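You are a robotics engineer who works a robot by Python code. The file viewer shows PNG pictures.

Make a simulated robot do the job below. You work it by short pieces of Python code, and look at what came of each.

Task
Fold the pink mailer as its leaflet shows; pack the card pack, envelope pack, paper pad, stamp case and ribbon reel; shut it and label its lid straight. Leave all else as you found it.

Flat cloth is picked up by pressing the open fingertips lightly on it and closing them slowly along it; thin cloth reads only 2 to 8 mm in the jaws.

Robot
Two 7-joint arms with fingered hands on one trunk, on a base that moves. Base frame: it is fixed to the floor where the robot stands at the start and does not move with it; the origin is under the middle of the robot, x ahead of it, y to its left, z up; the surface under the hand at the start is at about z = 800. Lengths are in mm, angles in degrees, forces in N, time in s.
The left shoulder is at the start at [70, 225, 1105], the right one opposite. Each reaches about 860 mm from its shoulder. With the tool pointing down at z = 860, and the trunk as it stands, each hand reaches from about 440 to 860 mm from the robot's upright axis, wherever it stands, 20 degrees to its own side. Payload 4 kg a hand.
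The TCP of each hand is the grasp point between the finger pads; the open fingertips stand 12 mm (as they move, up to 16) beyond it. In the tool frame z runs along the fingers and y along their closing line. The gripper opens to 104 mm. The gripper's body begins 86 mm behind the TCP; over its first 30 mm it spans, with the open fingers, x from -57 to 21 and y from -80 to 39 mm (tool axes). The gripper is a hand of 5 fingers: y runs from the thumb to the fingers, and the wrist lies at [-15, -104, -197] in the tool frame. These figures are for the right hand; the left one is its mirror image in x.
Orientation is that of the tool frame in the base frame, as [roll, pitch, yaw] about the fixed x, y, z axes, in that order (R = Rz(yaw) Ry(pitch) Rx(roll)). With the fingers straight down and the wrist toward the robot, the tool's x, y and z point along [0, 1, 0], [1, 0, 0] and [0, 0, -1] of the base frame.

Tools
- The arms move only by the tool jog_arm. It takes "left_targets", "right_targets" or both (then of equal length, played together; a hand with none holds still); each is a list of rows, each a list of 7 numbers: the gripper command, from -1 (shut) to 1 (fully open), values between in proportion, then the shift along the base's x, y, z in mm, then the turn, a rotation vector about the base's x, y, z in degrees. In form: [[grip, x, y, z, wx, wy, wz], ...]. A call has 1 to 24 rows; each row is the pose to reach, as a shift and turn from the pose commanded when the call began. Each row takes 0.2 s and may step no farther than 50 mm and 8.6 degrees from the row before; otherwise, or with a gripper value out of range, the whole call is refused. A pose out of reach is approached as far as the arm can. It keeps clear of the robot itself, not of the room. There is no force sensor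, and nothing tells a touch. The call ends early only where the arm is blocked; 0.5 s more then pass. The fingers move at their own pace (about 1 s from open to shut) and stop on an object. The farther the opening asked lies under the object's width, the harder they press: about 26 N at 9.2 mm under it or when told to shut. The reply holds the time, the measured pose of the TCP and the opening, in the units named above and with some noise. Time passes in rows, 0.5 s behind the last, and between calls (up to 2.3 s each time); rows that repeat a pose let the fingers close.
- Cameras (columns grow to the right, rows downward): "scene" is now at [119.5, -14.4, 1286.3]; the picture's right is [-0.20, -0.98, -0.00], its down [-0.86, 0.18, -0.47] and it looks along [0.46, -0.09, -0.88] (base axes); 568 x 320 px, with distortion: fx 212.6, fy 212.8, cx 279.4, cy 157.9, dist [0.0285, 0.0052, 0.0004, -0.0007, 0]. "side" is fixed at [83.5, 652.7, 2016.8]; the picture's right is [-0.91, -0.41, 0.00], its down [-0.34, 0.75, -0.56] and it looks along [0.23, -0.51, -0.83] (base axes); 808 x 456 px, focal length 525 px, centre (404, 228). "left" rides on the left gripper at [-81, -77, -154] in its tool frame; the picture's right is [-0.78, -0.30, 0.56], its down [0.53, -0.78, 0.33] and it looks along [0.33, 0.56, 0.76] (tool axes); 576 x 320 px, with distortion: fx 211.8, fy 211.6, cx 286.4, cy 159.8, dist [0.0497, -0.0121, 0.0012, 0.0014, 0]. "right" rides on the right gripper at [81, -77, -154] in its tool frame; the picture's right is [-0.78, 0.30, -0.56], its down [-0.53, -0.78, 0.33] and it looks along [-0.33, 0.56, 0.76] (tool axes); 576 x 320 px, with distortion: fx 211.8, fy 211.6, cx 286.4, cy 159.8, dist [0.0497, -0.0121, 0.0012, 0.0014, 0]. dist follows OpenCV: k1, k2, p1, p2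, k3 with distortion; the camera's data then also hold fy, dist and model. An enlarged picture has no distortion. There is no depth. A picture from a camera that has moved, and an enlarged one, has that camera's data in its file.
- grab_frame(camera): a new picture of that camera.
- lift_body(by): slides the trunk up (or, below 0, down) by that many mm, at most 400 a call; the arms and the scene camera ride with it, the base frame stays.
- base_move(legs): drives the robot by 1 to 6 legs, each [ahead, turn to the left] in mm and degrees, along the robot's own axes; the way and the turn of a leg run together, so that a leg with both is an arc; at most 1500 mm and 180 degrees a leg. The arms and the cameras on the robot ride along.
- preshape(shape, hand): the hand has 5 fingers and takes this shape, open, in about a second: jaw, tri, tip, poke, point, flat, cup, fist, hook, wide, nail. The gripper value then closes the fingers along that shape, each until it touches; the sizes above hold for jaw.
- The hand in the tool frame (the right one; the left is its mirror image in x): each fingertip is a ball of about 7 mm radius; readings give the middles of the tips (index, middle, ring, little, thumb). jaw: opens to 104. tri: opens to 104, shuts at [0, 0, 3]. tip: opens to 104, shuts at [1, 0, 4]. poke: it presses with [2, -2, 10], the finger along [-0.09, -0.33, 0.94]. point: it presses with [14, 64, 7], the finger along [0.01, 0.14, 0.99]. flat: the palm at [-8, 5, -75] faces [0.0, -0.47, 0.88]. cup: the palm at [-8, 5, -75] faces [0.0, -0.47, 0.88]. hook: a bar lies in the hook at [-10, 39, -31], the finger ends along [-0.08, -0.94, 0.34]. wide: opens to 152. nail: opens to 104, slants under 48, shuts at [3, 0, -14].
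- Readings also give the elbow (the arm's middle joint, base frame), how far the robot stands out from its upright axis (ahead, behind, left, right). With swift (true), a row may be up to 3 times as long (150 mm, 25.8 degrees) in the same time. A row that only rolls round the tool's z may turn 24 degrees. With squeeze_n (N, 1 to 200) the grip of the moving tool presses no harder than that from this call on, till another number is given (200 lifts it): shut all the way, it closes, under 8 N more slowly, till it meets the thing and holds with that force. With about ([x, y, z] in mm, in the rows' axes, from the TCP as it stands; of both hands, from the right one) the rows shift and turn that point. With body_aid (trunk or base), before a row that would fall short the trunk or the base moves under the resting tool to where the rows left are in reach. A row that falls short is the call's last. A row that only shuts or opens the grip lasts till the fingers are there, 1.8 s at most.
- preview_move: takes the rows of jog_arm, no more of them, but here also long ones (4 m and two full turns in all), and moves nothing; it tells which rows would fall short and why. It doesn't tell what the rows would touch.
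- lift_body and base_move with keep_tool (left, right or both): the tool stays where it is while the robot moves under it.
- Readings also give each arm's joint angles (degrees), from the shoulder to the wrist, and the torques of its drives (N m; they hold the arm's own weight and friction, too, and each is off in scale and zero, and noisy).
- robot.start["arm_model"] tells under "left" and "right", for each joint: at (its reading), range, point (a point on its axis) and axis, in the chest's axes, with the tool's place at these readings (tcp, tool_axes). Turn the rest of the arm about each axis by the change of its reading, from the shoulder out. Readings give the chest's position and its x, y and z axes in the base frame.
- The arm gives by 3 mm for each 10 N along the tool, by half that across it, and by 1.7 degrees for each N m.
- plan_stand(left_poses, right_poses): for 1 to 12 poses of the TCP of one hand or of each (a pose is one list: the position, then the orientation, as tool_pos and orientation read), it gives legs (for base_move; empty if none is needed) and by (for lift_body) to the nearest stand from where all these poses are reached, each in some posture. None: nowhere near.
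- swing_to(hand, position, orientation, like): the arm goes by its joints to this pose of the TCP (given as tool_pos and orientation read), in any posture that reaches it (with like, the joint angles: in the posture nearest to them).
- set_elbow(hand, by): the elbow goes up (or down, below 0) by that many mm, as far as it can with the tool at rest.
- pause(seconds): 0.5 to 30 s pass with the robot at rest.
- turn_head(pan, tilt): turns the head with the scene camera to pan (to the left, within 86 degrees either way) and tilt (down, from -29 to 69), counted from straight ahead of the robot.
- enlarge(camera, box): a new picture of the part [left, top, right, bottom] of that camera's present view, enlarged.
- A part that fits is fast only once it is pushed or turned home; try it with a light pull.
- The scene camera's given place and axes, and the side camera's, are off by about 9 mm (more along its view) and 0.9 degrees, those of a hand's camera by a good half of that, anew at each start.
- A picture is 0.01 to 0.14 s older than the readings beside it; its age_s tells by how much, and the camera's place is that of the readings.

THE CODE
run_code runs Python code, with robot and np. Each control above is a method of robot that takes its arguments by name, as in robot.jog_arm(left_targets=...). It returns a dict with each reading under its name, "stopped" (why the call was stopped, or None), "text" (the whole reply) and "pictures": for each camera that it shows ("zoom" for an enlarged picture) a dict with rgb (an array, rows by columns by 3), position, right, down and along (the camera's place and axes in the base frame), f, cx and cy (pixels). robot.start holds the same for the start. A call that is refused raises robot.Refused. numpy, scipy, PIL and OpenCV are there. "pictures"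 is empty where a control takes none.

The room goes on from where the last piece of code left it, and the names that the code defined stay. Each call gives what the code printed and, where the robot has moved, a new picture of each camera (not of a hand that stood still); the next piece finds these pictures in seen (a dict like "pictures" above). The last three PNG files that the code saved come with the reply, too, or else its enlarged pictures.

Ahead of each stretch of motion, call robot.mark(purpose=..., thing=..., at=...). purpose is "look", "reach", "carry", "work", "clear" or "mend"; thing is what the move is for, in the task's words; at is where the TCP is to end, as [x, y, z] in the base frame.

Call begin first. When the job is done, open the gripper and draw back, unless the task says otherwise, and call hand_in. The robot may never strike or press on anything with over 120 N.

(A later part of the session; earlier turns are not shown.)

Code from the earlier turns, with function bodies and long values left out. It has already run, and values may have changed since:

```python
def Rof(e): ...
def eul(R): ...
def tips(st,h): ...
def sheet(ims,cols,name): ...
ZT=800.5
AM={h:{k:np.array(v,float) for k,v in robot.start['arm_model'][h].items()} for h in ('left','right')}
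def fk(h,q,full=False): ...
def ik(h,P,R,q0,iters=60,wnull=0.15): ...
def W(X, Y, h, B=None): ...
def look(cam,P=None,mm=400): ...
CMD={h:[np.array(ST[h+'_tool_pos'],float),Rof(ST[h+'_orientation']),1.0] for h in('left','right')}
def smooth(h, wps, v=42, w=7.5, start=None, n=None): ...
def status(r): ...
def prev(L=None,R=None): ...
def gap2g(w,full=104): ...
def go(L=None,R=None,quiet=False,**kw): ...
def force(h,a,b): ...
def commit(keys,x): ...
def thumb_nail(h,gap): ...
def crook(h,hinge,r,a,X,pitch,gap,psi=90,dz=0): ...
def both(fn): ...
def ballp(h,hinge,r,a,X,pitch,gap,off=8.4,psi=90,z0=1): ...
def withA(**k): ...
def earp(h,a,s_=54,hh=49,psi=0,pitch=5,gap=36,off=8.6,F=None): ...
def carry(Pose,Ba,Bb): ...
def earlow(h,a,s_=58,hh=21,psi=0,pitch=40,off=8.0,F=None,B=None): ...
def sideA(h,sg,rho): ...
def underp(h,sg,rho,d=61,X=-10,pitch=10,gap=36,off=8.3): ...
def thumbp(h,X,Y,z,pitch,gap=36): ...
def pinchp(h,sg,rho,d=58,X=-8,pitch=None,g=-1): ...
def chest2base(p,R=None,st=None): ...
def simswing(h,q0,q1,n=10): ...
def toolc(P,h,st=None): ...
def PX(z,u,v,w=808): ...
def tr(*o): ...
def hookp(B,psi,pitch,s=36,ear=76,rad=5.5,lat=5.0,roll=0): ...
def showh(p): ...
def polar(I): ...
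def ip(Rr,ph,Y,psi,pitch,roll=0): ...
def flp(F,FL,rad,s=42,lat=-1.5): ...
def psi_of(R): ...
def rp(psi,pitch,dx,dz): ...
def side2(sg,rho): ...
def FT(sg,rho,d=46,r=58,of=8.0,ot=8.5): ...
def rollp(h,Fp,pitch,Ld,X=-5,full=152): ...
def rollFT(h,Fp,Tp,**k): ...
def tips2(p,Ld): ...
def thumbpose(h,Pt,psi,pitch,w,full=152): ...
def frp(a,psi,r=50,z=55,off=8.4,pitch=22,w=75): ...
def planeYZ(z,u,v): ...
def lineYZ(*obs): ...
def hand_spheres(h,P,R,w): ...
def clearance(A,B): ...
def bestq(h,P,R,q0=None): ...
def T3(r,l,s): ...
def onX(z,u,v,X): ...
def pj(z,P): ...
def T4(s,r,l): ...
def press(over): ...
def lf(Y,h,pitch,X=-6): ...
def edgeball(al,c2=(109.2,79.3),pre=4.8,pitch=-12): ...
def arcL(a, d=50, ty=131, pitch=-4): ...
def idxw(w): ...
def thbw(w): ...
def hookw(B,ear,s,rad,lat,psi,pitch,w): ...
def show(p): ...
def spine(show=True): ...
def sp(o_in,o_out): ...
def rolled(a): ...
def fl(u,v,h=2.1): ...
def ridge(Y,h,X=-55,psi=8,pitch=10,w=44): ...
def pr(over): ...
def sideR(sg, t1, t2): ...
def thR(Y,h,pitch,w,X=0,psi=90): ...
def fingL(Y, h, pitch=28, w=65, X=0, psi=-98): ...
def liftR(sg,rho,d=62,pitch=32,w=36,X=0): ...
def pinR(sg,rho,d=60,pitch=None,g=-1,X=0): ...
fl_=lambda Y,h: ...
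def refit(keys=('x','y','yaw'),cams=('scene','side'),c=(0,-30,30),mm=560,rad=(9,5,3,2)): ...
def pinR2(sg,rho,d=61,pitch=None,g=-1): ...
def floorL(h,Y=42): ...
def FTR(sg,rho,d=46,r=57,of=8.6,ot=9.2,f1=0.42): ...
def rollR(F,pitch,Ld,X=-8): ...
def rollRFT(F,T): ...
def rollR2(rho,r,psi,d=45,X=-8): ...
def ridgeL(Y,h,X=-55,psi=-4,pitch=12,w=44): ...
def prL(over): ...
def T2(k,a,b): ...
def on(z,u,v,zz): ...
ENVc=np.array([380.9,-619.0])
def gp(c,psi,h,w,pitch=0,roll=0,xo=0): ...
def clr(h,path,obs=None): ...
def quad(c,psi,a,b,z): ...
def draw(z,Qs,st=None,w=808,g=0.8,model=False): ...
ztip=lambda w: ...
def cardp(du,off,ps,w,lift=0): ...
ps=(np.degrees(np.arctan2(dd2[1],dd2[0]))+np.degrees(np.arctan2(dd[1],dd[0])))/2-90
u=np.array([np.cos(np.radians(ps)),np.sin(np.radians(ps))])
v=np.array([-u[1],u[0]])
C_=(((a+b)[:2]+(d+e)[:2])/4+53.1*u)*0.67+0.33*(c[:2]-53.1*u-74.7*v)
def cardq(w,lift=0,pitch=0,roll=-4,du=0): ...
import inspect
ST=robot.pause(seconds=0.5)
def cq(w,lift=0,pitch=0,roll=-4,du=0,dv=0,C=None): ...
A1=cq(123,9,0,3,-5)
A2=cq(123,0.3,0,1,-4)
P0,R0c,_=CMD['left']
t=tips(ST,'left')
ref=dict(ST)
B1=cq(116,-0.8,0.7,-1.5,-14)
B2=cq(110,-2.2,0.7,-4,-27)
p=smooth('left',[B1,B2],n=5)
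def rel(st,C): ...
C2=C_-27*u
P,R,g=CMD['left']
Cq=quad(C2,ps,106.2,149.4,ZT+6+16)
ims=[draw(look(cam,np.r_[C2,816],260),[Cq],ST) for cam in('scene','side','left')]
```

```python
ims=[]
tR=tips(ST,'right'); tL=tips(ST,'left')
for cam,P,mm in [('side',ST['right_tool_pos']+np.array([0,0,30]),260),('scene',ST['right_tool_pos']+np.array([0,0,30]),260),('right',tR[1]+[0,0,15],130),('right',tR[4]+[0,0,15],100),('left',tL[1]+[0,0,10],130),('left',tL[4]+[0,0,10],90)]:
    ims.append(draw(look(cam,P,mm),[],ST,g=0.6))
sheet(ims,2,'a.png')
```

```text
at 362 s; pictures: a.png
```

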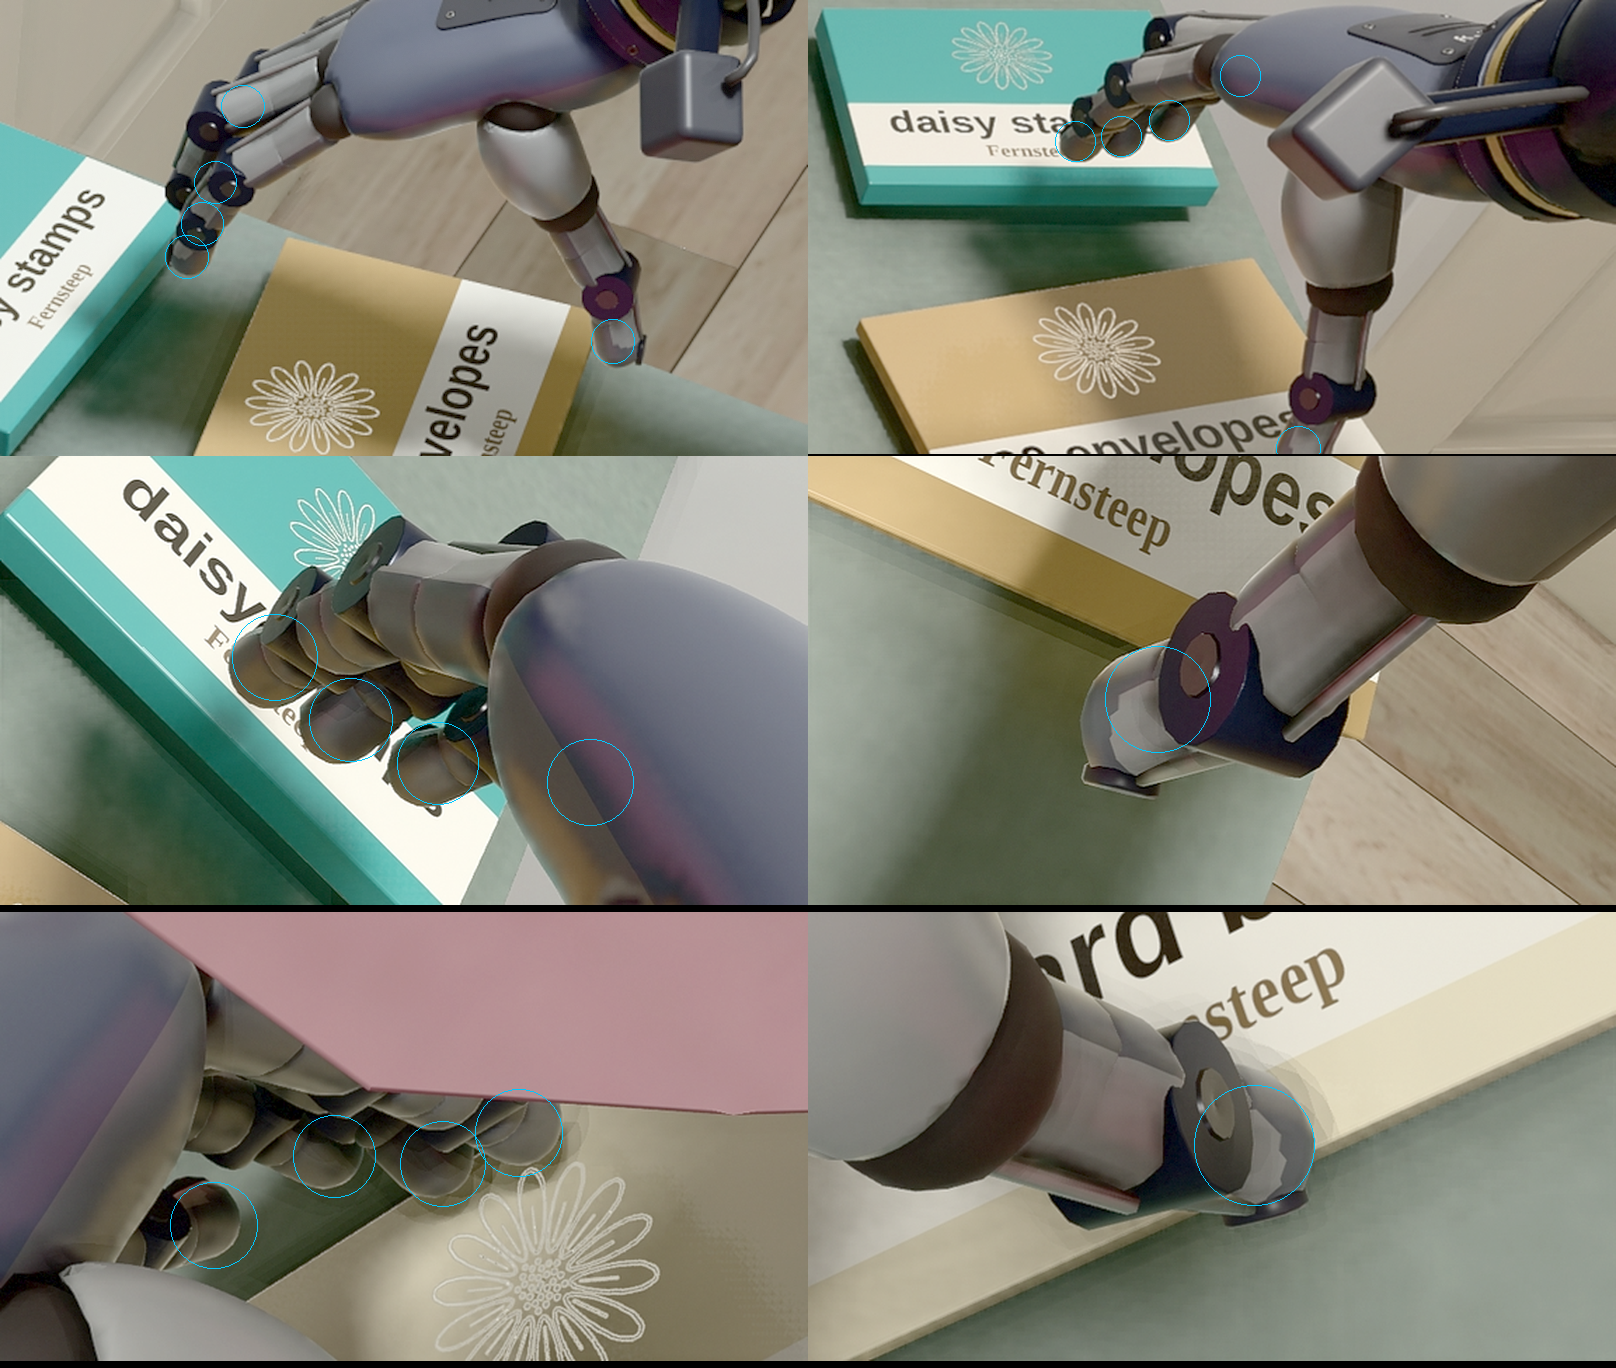

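```python
zs=look('side',ST['right_tool_pos']+np.array([0,0,30]),260)
PR=np.array(ST['right_tool_pos']); RR=Rof(ST['right_orientation'])
def onplane(z,u_,v_,p0,n):
    a=on(z,u_,v_,0.); o=np.array(z['position']); d=a-o; t=((p0-o)@n)/(d@n); return o+t*d
for name,uv,x in [('MCP',(335,105),17),('PIP',(230,187),15),('DIP',(200,229),13.5),('tip',(187,257),6.5),('thIP',(606,299),9),('thtip',(613,341),0),('thend',(618,365),0)]:
    q=onplane(zs,uv[0],uv[1],PR+RR[:,0]*x,RR[:,0]); print(name,((q-PR)@RR).round(1))
ims=[]
for cam,P,mm in [('side',(200,60,800),520),('scene',(200,60,800),520),('side',(500,55,806),300),('scene',(500,55,806),300)]:
    z=look(cam,P,mm); ims.append(draw(z,[np.array([[200,252,ZT],[155,-145,ZT]]),quad(C2,ps,106.2,149.4,ZT+6)],None)); globals()['z%d'%len(ims)]=z
sheet(ims,2,'a.png')
```

```text
MCP [ 17.   26.9 -87.1]
PIP [ 15.   57.  -44.3]
DIP [ 13.5  65.3 -23.4]
tip [ 6.5 69.9 -4.5]
thIP [  9.  -66.6 -30.1]
thtip [ -0.  -70.6  -6.1]
thend [ -0.  -73.8   3.1]
at 362 s; pictures: a.png
```

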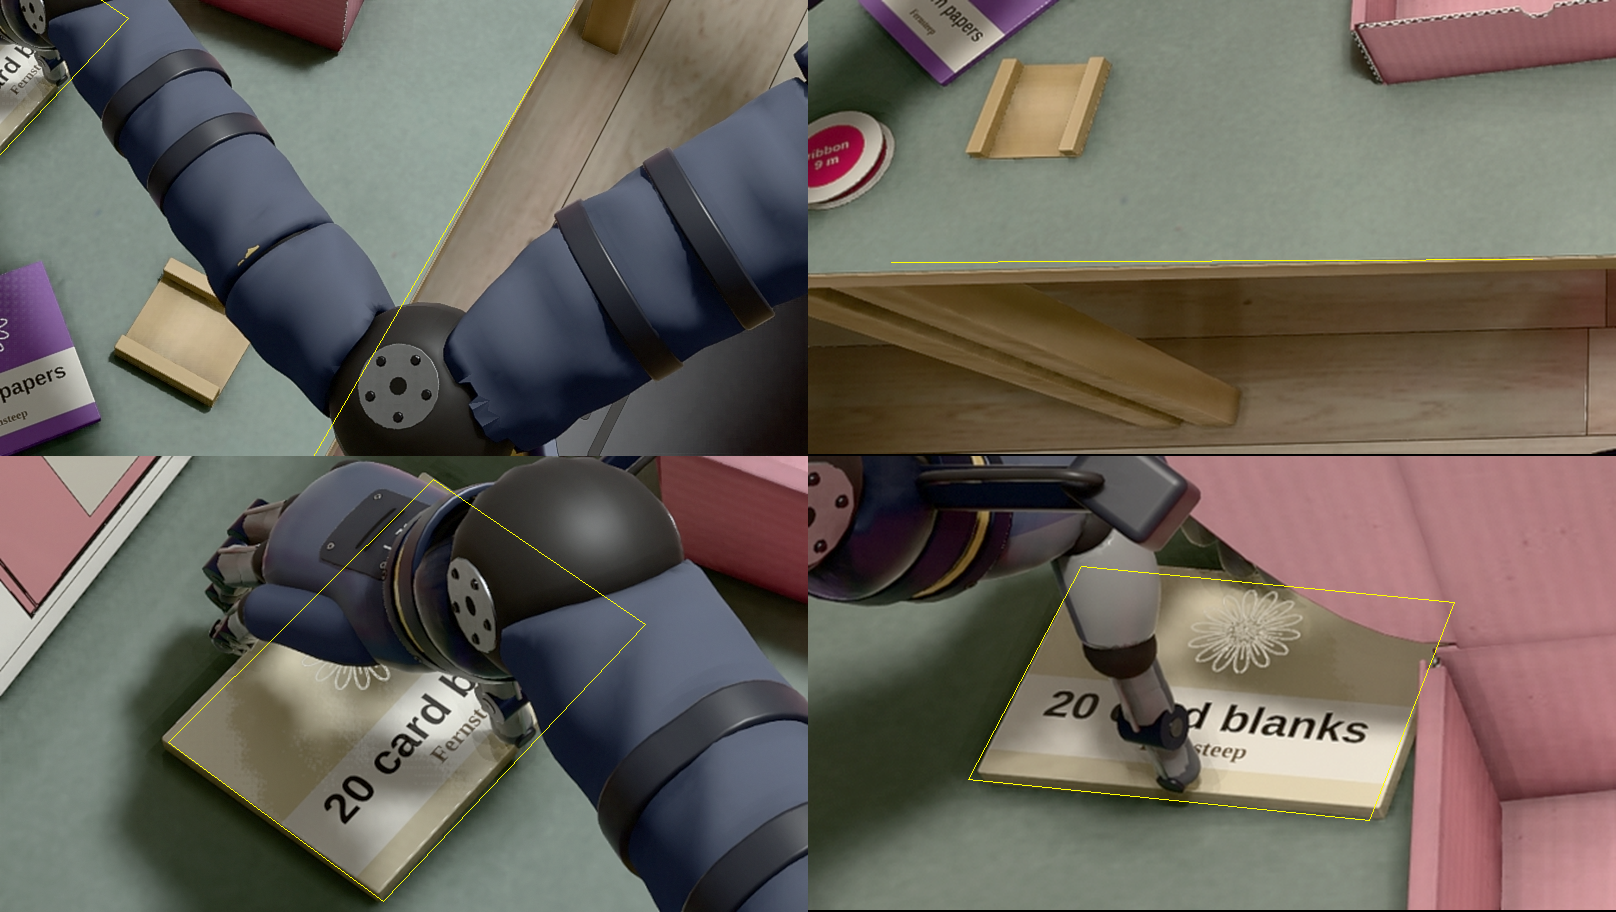

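```python
Eq=quad(ENVc,4.6,112,159,817)
ims=[]
for cam,P,mm in [('side',np.r_[ENVc,817],300),('scene',np.r_[ENVc,817],300),('right',np.r_[ENVc,817],330)]:
    z=look(cam,P,mm); ims.append(draw(z,[Eq,quad(ENVc,4.6,112,159,810)],ST)); globals()['z%d'%len(ims)]=z
sheet(ims,2,'a.png')
def rq(c,psi,w,h,pitch=0,roll=0,xo=-5): return gp(c,psi,h+ztip(w),w,pitch,roll,xo)
bc=W(0,0,0)[:2]
pth=smooth('right',[rq(ENVc,4.6,112,10),rq(ENVc,4.6,112,60),rq(W(-10,-260,0)[:2],2,112,120),rq(W(-8,-40,0)[:2],1,112,120),rq(bc,1,112,70),rq(bc,1,112,35)])
r=prev(None,pth); print({k:v for k,v in r.items() if k not in('text','pictures')})
```

```text
right hand would fall short: row 9, 10, 11, 12, 13, 14, 15, 16, 17, 18, 19, 20, 21 (row 9: joint 5, 7 at its end (1 is at the shoulder); short by 22.0 mm and 1.0 degrees; another posture of the arm reaches the last pose; with body_aid the robot looks for a place from which the rows are in reach)
right fingertips at the last pose, as now bent (base frame): [[435.0, -147.0, 841.0], [437.0, -164.0, 840.0], [437.0, -181.0, 843.0], [434.0, -196.0, 864.0], [295.0, -156.0, 842.0]]
{'stopped': None, 'right hand would fall short': 'row 9, 10, 11, 12, 13, 14, 15, 16, 17, 18, 19, 20, 21 (row 9: joint 5, 7 at its end (1 is at the shoulder); short by 22.0 mm and 1.0 degrees; another posture of the arm reaches the last pose; with body_aid the robot looks for a place from which the rows are in reach)', 'right fingertips at the last pose, as now bent (base frame)': [[435.0, -147.0, 841.0], [437.0, -164.0, 840.0], [437.0, -181.0, 843.0], [434.0, -196.0, 864.0], [295.0, -156.0, 842.0]]}
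at 362 s; pictures: scene, side, a.png
```

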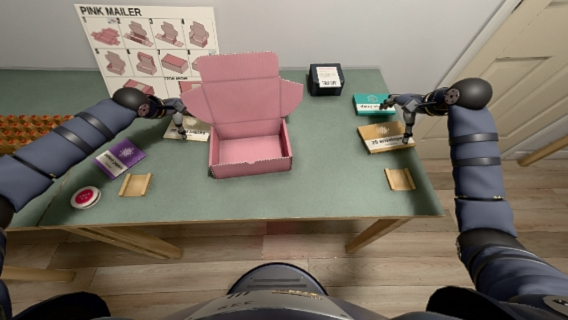

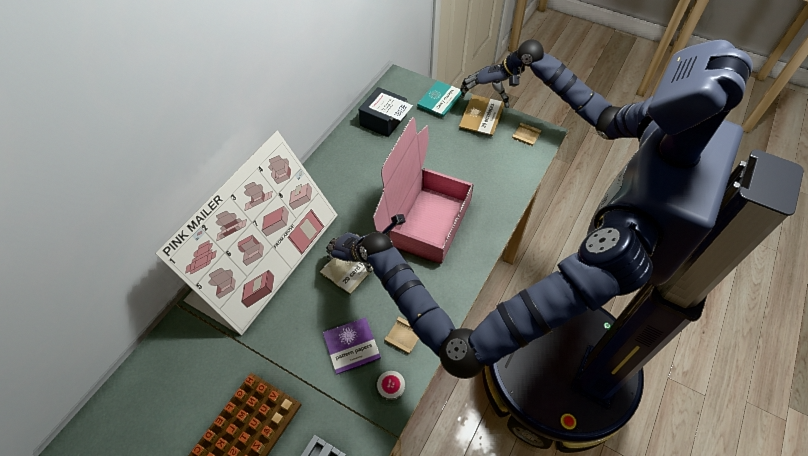

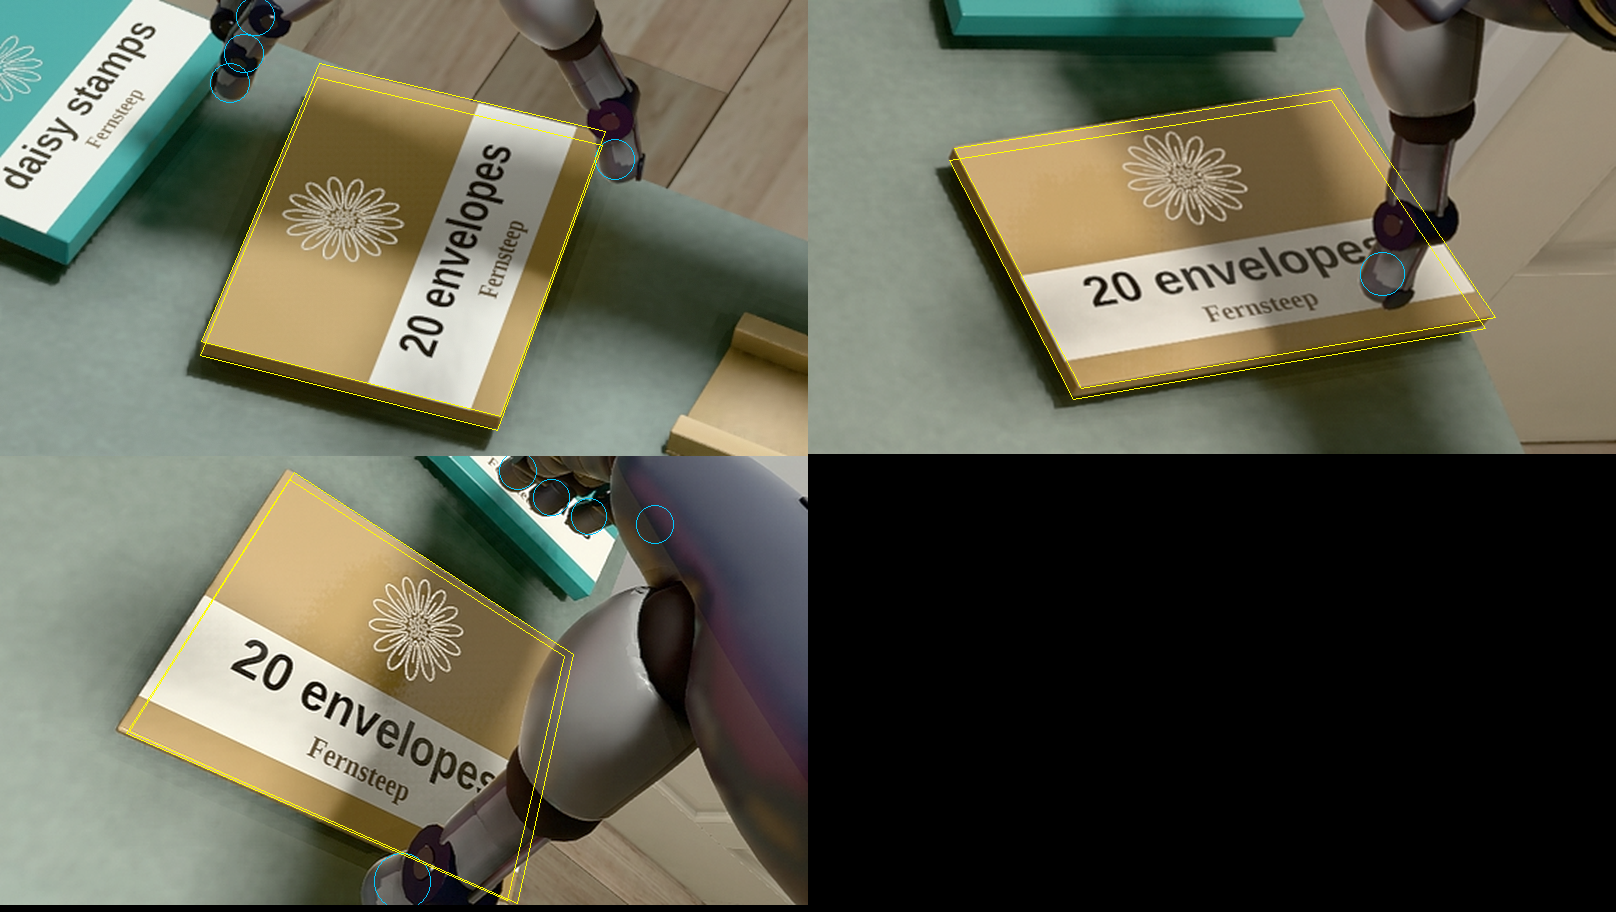

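```python
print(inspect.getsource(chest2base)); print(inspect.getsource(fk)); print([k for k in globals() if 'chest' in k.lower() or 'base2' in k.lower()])
print(AM['right']['range'].tolist())
q0=np.array(ST['right_joint angles'],float)
def b2c(P,R,st=None):
    st=st or ST; A=np.array(st['chest axes']); return A@(np.array(P)-np.array(st['chest position'])),A@R
T=rq(ENVc,4.6,128,130)
for like in ([40,45,-60,85,40,-60,10],[55,40,-73,119,22,-85,74],[23,33,1,95,39,-82,-7],[30,40,-30,90,40,-70,0]):
    q,e,m=ik('right',*b2c(T[0],T[1]),like); print(q.round(),round(e,1),round(m,1))
q1,_,_=ik('right',*b2c(T[0],T[1]),[40,45,-60,85,40,-60,10])
simswing('right',q0,q1)
```

```text
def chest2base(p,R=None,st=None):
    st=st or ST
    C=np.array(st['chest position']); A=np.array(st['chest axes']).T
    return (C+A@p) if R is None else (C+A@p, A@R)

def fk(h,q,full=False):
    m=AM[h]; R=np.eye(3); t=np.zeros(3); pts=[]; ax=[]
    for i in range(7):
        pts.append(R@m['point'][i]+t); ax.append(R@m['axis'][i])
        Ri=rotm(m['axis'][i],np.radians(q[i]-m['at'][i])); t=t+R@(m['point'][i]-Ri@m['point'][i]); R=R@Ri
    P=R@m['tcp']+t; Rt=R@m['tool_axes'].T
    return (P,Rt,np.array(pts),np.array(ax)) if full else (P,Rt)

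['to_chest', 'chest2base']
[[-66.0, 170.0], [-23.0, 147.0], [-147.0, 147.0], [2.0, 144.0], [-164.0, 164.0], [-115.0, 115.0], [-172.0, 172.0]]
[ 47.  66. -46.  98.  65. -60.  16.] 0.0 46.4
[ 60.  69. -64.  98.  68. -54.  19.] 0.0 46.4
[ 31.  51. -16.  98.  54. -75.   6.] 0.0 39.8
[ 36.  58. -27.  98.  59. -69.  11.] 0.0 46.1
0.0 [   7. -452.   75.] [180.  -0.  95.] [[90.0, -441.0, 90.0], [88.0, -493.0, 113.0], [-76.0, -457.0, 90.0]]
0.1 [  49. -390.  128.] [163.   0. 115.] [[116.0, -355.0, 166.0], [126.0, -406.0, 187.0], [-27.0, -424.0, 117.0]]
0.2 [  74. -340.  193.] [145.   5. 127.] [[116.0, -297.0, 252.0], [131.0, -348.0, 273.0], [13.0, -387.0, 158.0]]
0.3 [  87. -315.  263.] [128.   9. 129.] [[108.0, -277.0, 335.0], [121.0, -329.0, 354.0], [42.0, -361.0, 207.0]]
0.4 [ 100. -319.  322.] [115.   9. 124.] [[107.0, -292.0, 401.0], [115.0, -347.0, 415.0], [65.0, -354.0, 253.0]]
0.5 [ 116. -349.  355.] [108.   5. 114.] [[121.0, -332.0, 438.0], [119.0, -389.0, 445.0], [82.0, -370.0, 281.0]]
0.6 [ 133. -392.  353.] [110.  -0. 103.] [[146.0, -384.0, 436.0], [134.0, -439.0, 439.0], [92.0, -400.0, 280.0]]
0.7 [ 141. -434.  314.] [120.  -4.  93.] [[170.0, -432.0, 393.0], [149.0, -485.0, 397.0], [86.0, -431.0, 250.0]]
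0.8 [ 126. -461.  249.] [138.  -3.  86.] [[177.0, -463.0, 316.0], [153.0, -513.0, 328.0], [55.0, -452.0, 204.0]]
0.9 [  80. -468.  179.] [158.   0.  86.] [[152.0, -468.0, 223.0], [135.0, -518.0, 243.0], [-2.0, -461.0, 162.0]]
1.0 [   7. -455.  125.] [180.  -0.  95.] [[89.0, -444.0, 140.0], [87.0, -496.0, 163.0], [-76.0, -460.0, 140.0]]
at 362 s; pictures: none, as the robot has not moved
```

```python
T=rq(ENVc,4.6,128,130)
robot.mark(purpose='reach',thing='envelope pack',at=rq(ENVc,4.6,128,10)[0].tolist())
P,R,g=CMD['right']
go(None,smooth('right',[[P+[15,15,55],R,g]],n=2),quiet=True,squeeze_n=12)
try:
    r=robot.swing_to(hand='right',position=T[0].tolist(),orientation=[float(a) for a in eul(T[1])],like=[40,60,-40,98,62,-62,14])
    ST=r; CMD['right']=[T[0],T[1],g]; status(ST)
except robot.Refused as e: print('refused',e)
```

```text
left loc [138.  205.7  25.5] err [0.9 1.  0.4] dang 0.2 gap 90.7 wide q [48, 51, -56, 86, 53, -51, 27] elb [-222.  426.  245.]
   index [186.2 186.2  23. ] middle [190.  203.5  21.7] thumb [ 87.  218.6  21.5]
right loc [   6.  -455.6  125.3] err [-0.8 -0.7 -0.1] dang 0.1 gap 129.2 wide q [42, 62, -37, 97, 62, -64, 14] elb [-398. -543.  277.]
   index [  75.5 -444.7  130. ] middle [  76.4 -462.4  129.2] thumb [ -64.3 -460.2  131.4]
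t 368.4 chest [-154.1, -180.2, 1186.1] stopped None
at 368 s; pictures: scene, right, side
```

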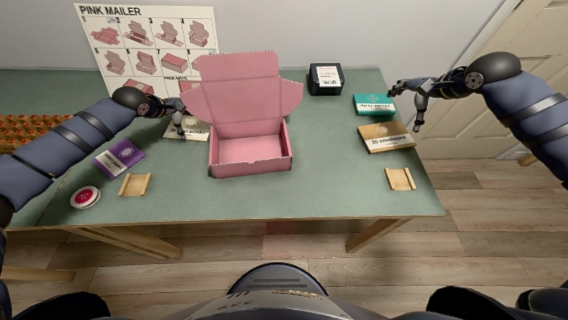

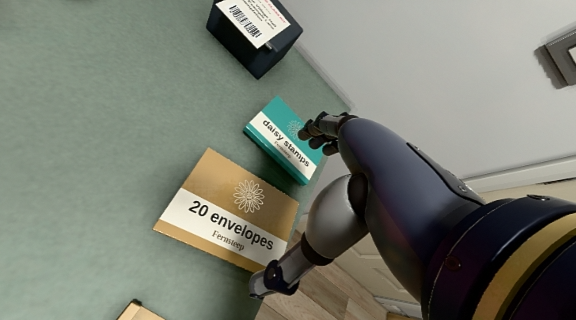

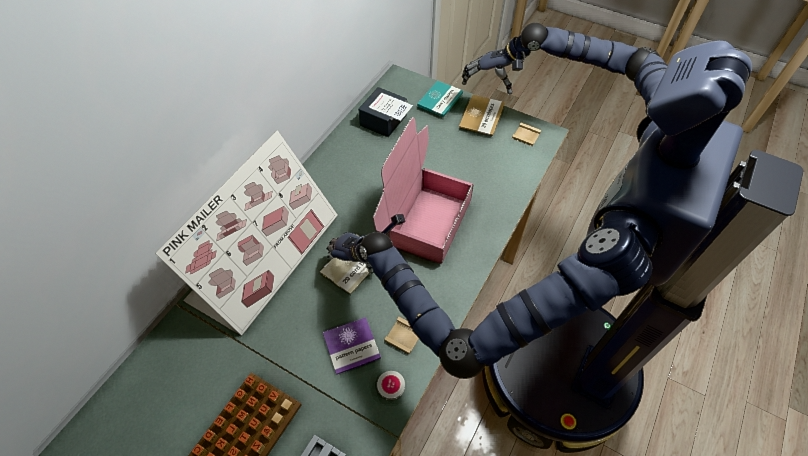

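```python
G=rq(ENVc,4.6,112,9.8,0,2)
g128=gap2g(128,152)
pth=smooth('right',[[G[0]+[0,0,30],G[1],g128],[G[0],G[1],g128]],v=36)
robot.mark(purpose='reach',thing='envelope pack',at=G[0].tolist())
go(None,pth+[(G[0],G[1],gap2g(95,152))]*2,squeeze_n=10)
ue=np.array([np.cos(np.radians(4.6)),np.sin(np.radians(4.6))]); ve=np.array([-ue[1],ue[0]])
def relR(st,C,u_=None,v_=None,h='right'): return [tuple(np.round([(q[:2]-C)@u_,(q[:2]-C)@v_,q[2]-ZT],1).tolist()) for q in tips(st,h)]
print(ST['right_finger_gap'],relR(ST,ENVc,ue,ve))
P,R,g=CMD['right']
robot.mark(purpose='carry',thing='envelope pack',at=(P+[0,0,15]).tolist())
go(None,[(P+[0,0,dz],R,g) for dz in(3,8,15)],quiet=True,squeeze_n=10)
print(ST['right_finger_gap'],relR(ST,ENVc,ue,ve))
ims=[]
for cam,Pq,mm in [('side',np.r_[ENVc,830],260),('scene',np.r_[ENVc,830],260),('right',np.r_[ENVc,830],300)]:
    z=look(cam,Pq,mm); ims.append(draw(z,[quad(ENVc,4.6,112,159,832)],ST))
sheet(ims,2,'a.png')
```

```text
left loc [137.8 205.8  25.6] err [0.7 1.1 0.5] dang 0.2 gap 90.7 wide q [48, 51, -56, 86, 53, -51, 27] elb [-223.  425.  244.]
   index [186.  186.3  23.1] middle [189.8 203.6  21.8] thumb [ 86.8 218.7  21.6]
right loc [   6.8 -455.3   12.9] err [-0.  -0.3  2.1] dang 0.3 gap 105.8 wide q [32, 58, -39, 89, 59, -50, 10] elb [-403. -528.  238.]
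   index [  68.8 -445.3   12.5] middle [  66.8 -462.8   10.4] thumb [ -56.9 -459.3   12.7]
t 370.8 chest [-154.5, -180.0, 1186.1] stopped None
105.8 [(62.5, 10.8, 12.5), (59.4, -6.5, 10.4), (60.1, -23.7, 11.9), (54.1, -39.2, 28.8), (-63.8, 4.6, 12.7)]
106.4 [(63.5, 11.2, 26.3), (61.1, -5.7, 24.1), (61.8, -22.9, 25.5), (55.9, -38.4, 42.4), (-61.2, 5.2, 27.1)]
at 372 s; pictures: scene, right, side, a.png
```

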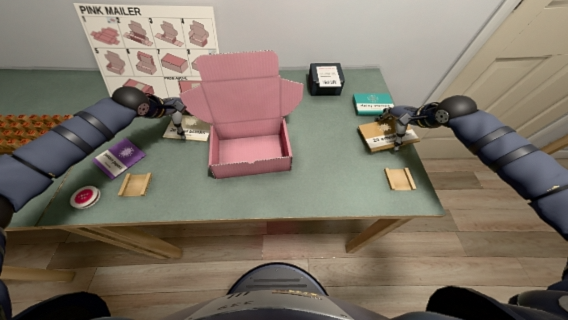

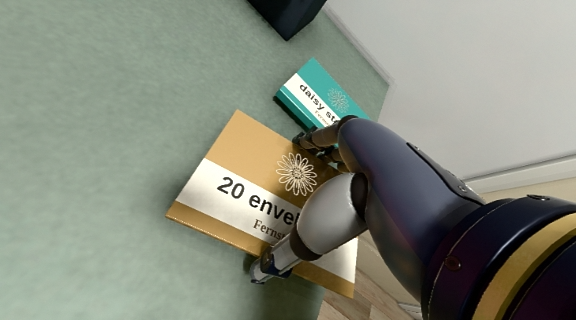

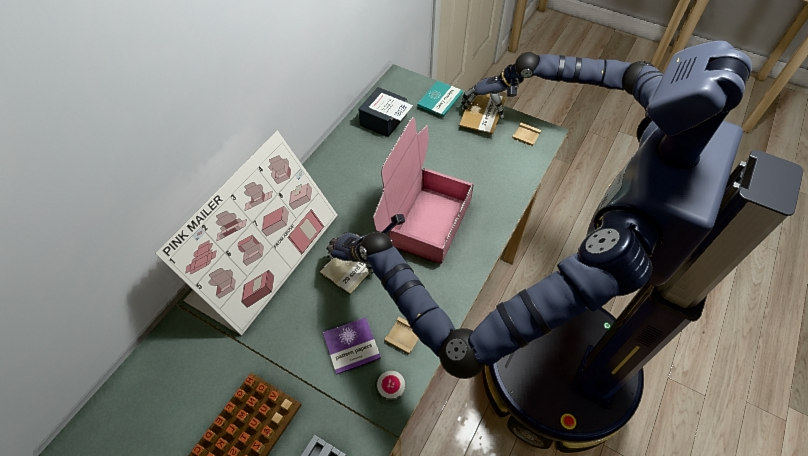

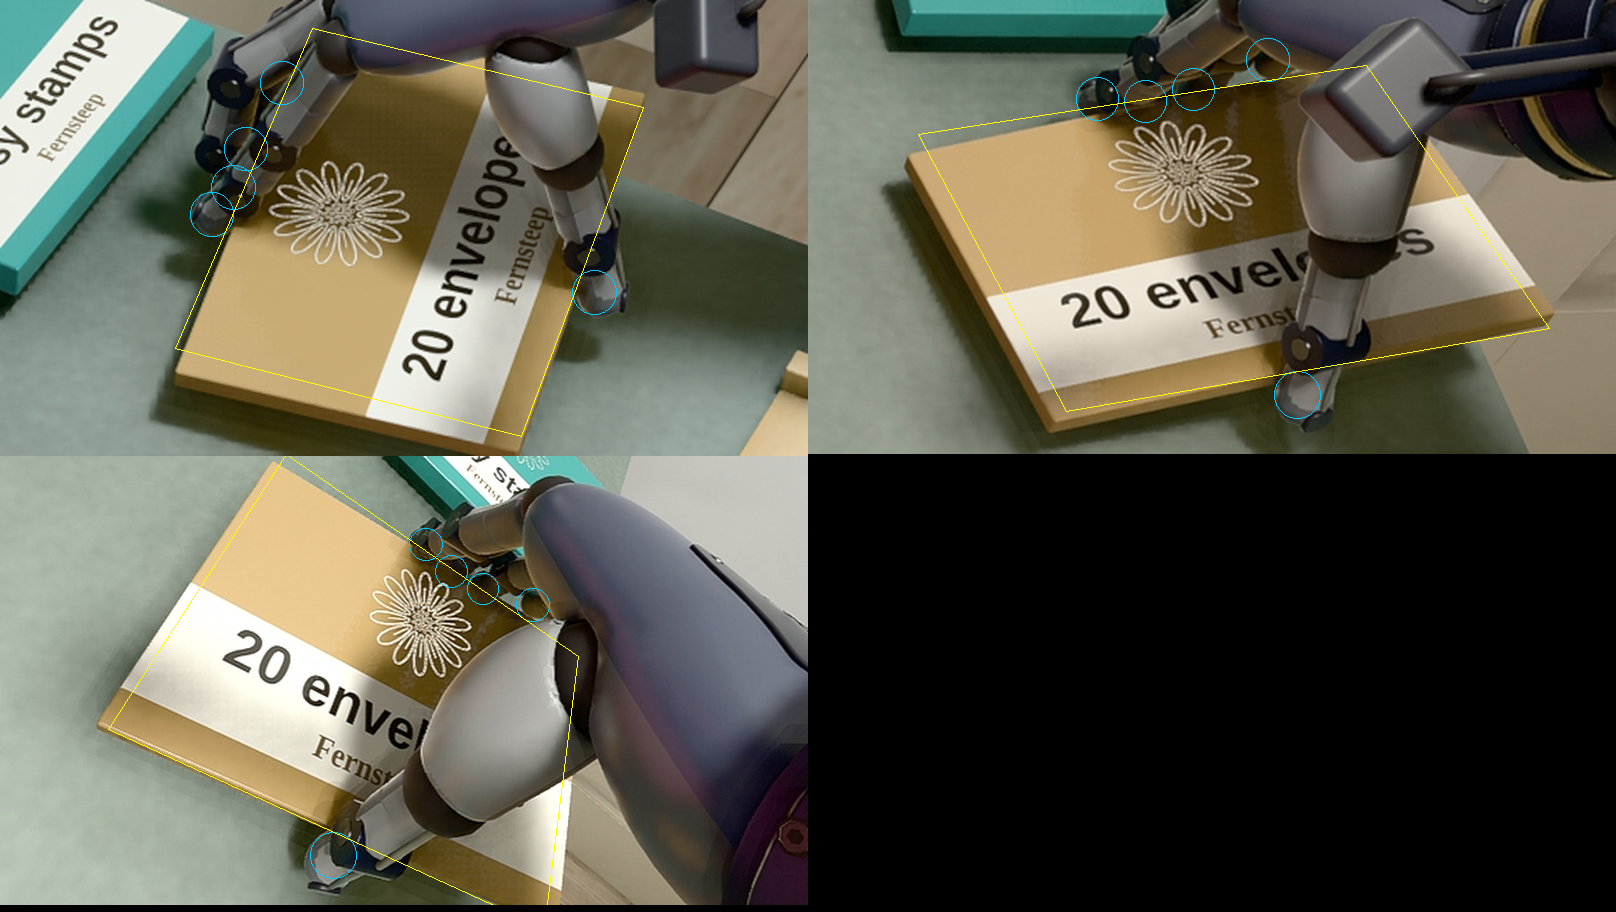

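```python
def env_views():
    out=[]
    for cam,Pq,mm in [('side',np.r_[ENVc,835],240),('scene',np.r_[ENVc,830],260),('right',np.r_[ENVc,830],300)]:
        out.append(look(cam,Pq,mm))
    return out
zA=env_views()
ST=robot.pause(seconds=3)
zB=env_views()
print(ST['right_finger_gap'],relR(ST,ENVc,ue,ve))
sheet([draw(z,[],ST) for pair in zip(zA,zB) for z in pair],2,'a.png')
```

```text
105.4 [(61.3, 11.8, 24.8), (60.8, -5.6, 24.2), (61.1, -21.7, 26.3), (55.6, -38.3, 42.5), (-60.7, 4.2, 26.1)]
at 375 s; pictures: scene, side, a.png
```

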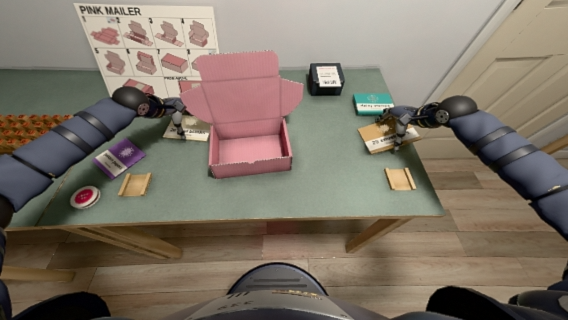

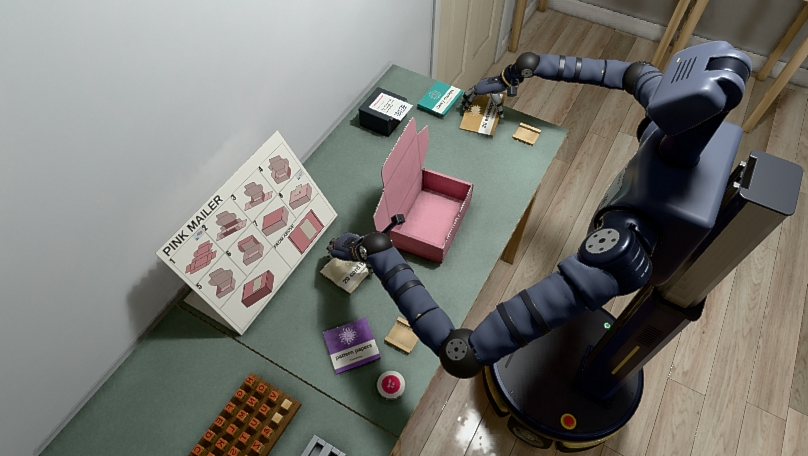

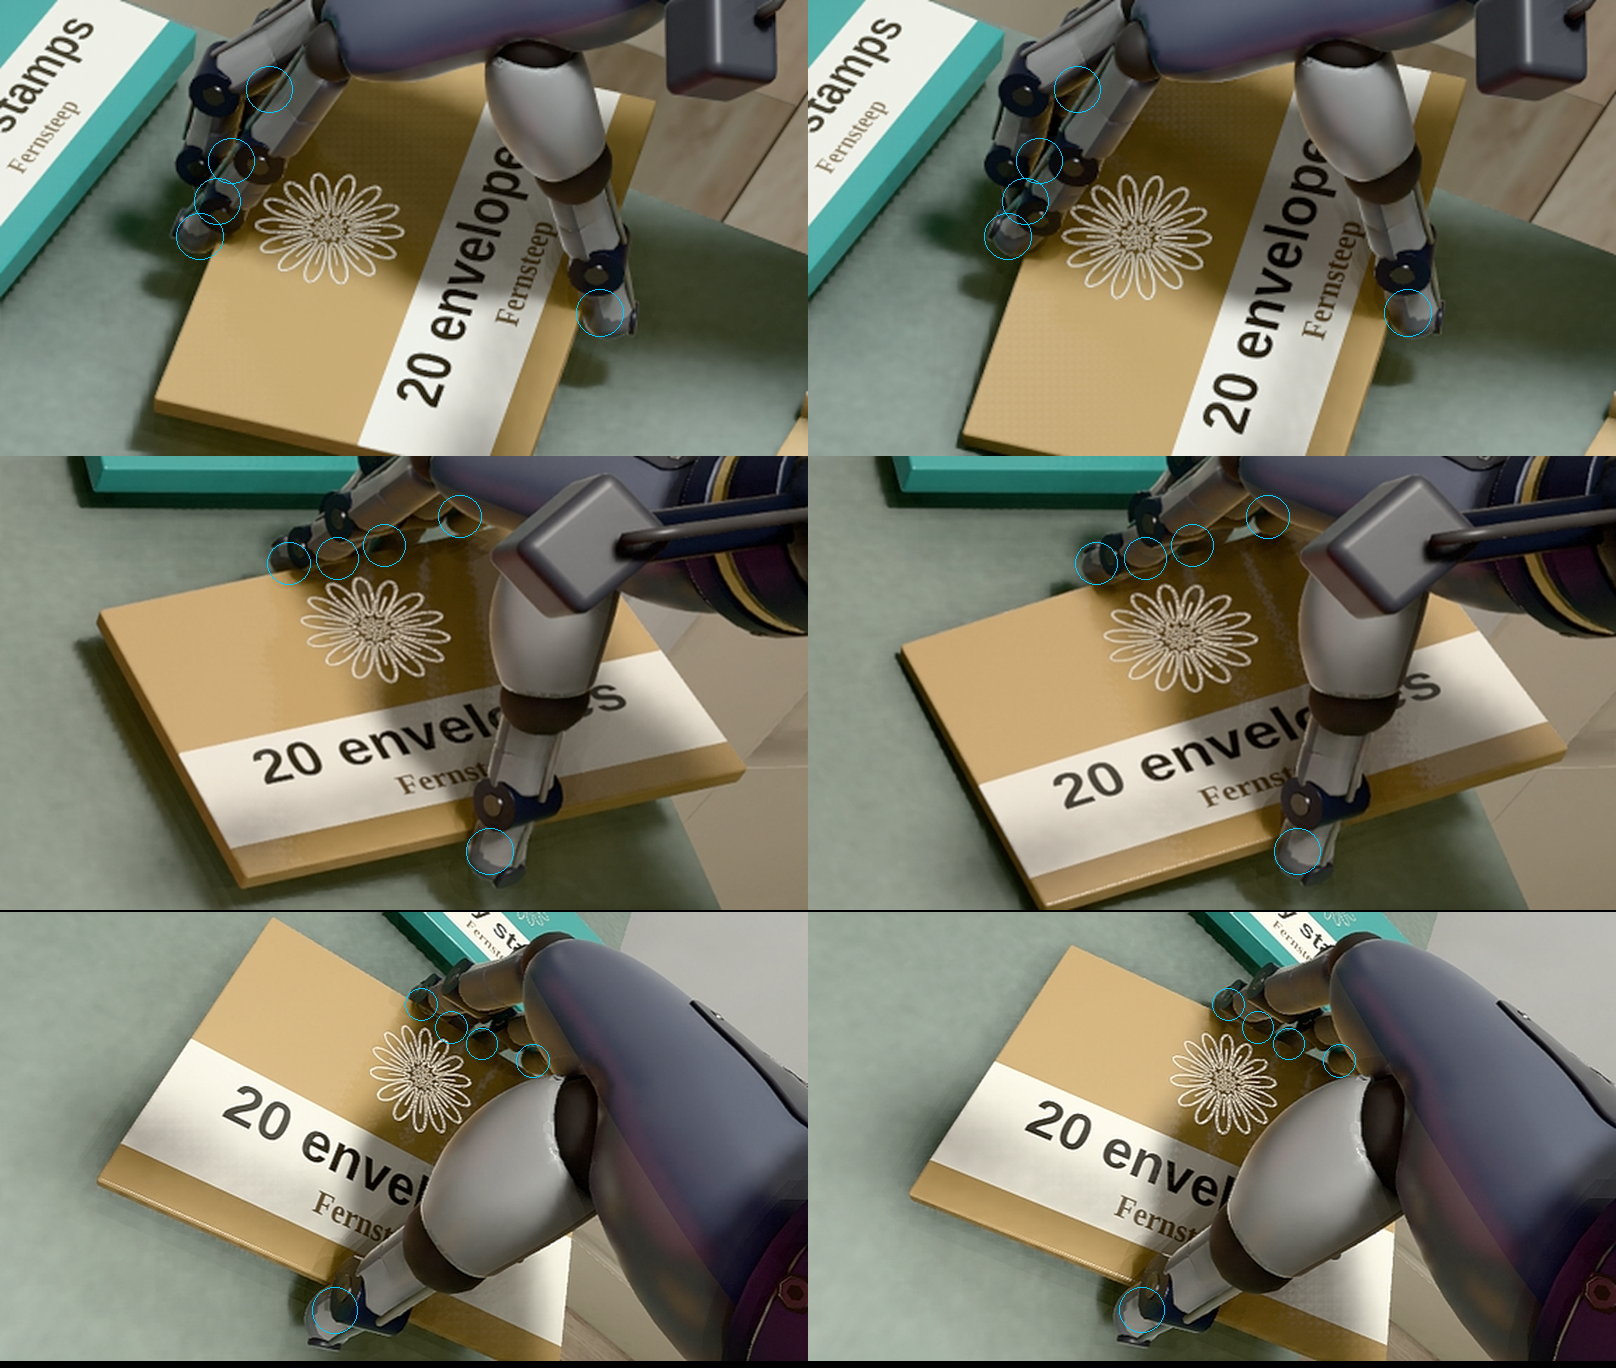

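```python
P,R,g=CMD['right']
robot.mark(purpose='mend',thing='envelope pack',at=(P-[0,0,14]).tolist())
go(None,[(P-[0,0,dz],R,g) for dz in(5,10,14)]+[(P-[0,0,14],R,gap2g(124,152))],quiet=True,squeeze_n=4)
print(ST['right_finger_gap'],relR(ST,ENVc,ue,ve),ST['time_s'])
zB=env_views()
sheet([draw(z,[quad(ENVc,4.6,112,159,817)],ST) for z in zB],2,'a.png')
```

```text
124.5 [(70.3, 11.7, 15.6), (70.0, -5.0, 13.1), (70.4, -22.2, 16.2), (65.6, -38.1, 35.9), (-69.6, 5.6, 15.8)] 376.6
at 377 s; pictures: scene, right, side, a.png
```

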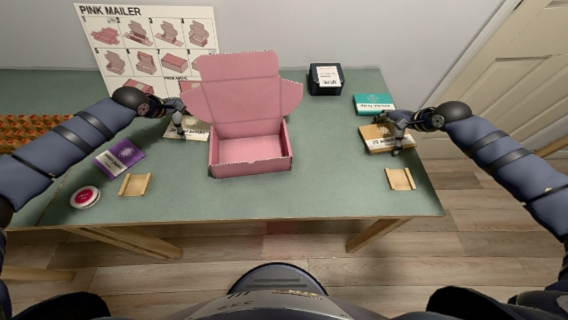

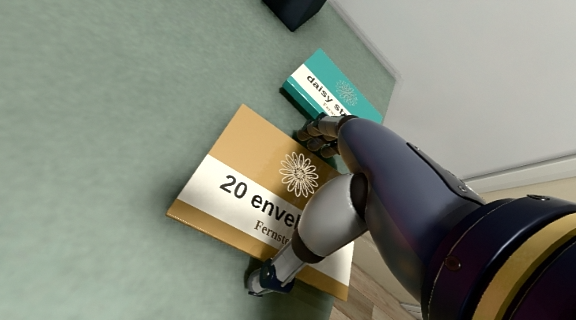

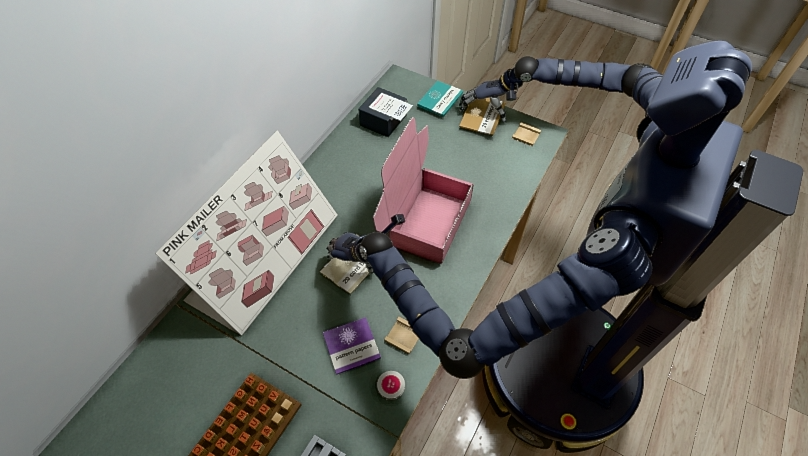

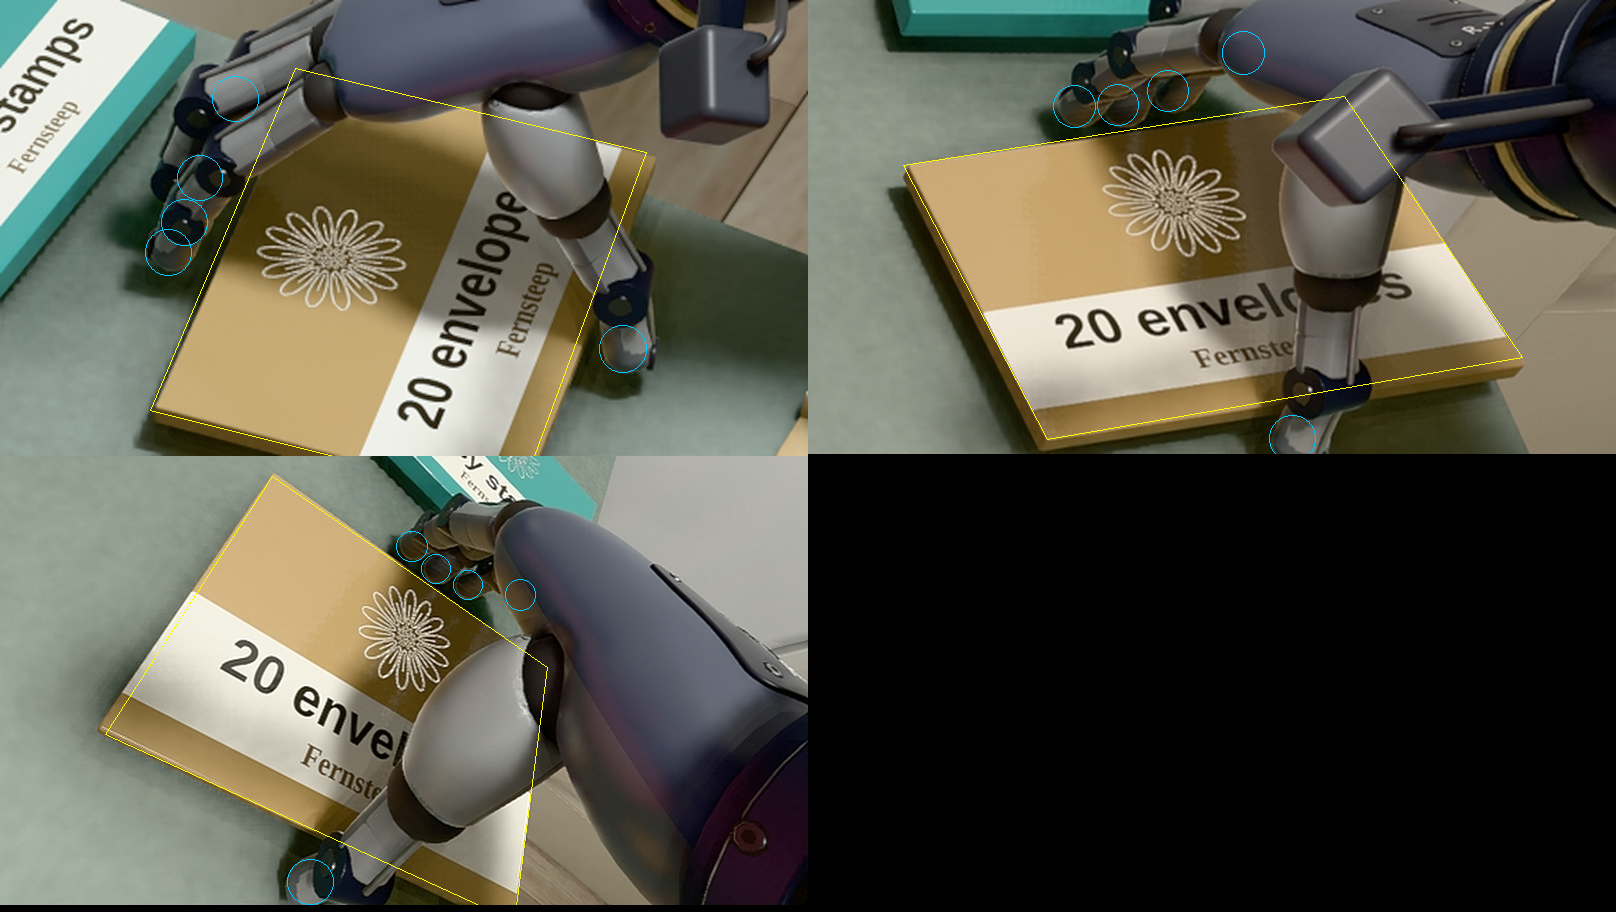

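```python
C3=C2+2.5*u-1*v
def cq(w,lift=0,pitch=0,roll=-4,du=0,dv=0,C=None,xo=10,psi=None): return gp((C3 if C is None else C)+du*u+dv*v,ps if psi is None else psi,7.6+ztip(w)+lift,w,pitch,roll,xo)
A1=cq(118,9,0.5,-4); A2=cq(118,-0.5,0.5,-4); A3=cq(109,-1.8,0.5,-4)
p=[(CMD['left'][0]*0.7+A1[0]*0.3,A1[1],A1[2]),(CMD['left'][0]*0.3+A1[0]*0.7,A1[1],A1[2]),A1]
p+=smooth('left',[A2],start=p[-1],n=2)
p+=smooth('left',[A3],start=p[-1],n=2)
print(clr('left',p))
robot.mark(purpose='reach',thing='card pack',at=A3[0].tolist())
go(p,quiet=True,squeeze_n=3)
print(ST['left_finger_gap'],rel(ST,C3),force('left',ref,ST)[0].round(1),ST['time_s'])
z0=look('left',np.r_[C3,806],260)
go([(A3[0],A3[1],gap2g(96,152))],quiet=True,squeeze_n=3)
print(ST['left_finger_gap'],rel(ST,C3),force('left',ref,ST)[0].round(1),ST['time_s'])
z1=look('left',np.r_[C3,806],260); s1=dict(ST)
P,R,g=CMD['left']
robot.mark(purpose='carry',thing='card pack',at=(P+[0,0,14]).tolist())
go([(P+[0,0,dz],R,g) for dz in(4,9,14)],quiet=True,squeeze_n=3)
print(ST['left_finger_gap'],rel(ST,C3),force('left',ref,ST)[0].round(1),ST['time_s'])
Cq=quad(C3,ps,106.2,149.4,ZT+6); Cq2=quad(C3,ps,106.2,149.4,ZT+18)
sheet([draw(z1,[Cq],s1)]+[draw(look(cam,np.r_[C3,816],260),[Cq2],ST) for cam in('left','scene','side')],2,'a.png')
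```

```text
[28.4, 27.7, 27.4, 26.8, 26.4, 26.4, 26.5]
106.5 [(58.0, -16.1, 7.6), (63.5, 0.5, 7.3), (60.6, 16.4, 9.6), (55.7, 33.2, 25.6), (-62.0, -9.6, 8.7)] [ 2.  -0.3  1. ] 378.8
108.0 [(57.6, -16.4, 7.9), (62.8, 1.2, 7.5), (56.1, 16.7, 8.0), (51.5, 32.2, 23.6), (-62.0, -9.5, 8.3)] [ 1.8 -0.5 -0.6] 379.5
107.2 [(52.3, -15.5, 17.7), (62.5, 1.1, 18.1), (55.2, 17.6, 19.6), (52.2, 33.8, 36.3), (-58.2, -9.2, 19.8)] [ 0.7 -0.7 -0.7] 380.6
at 381 s; pictures: scene, left, side, a.png
```

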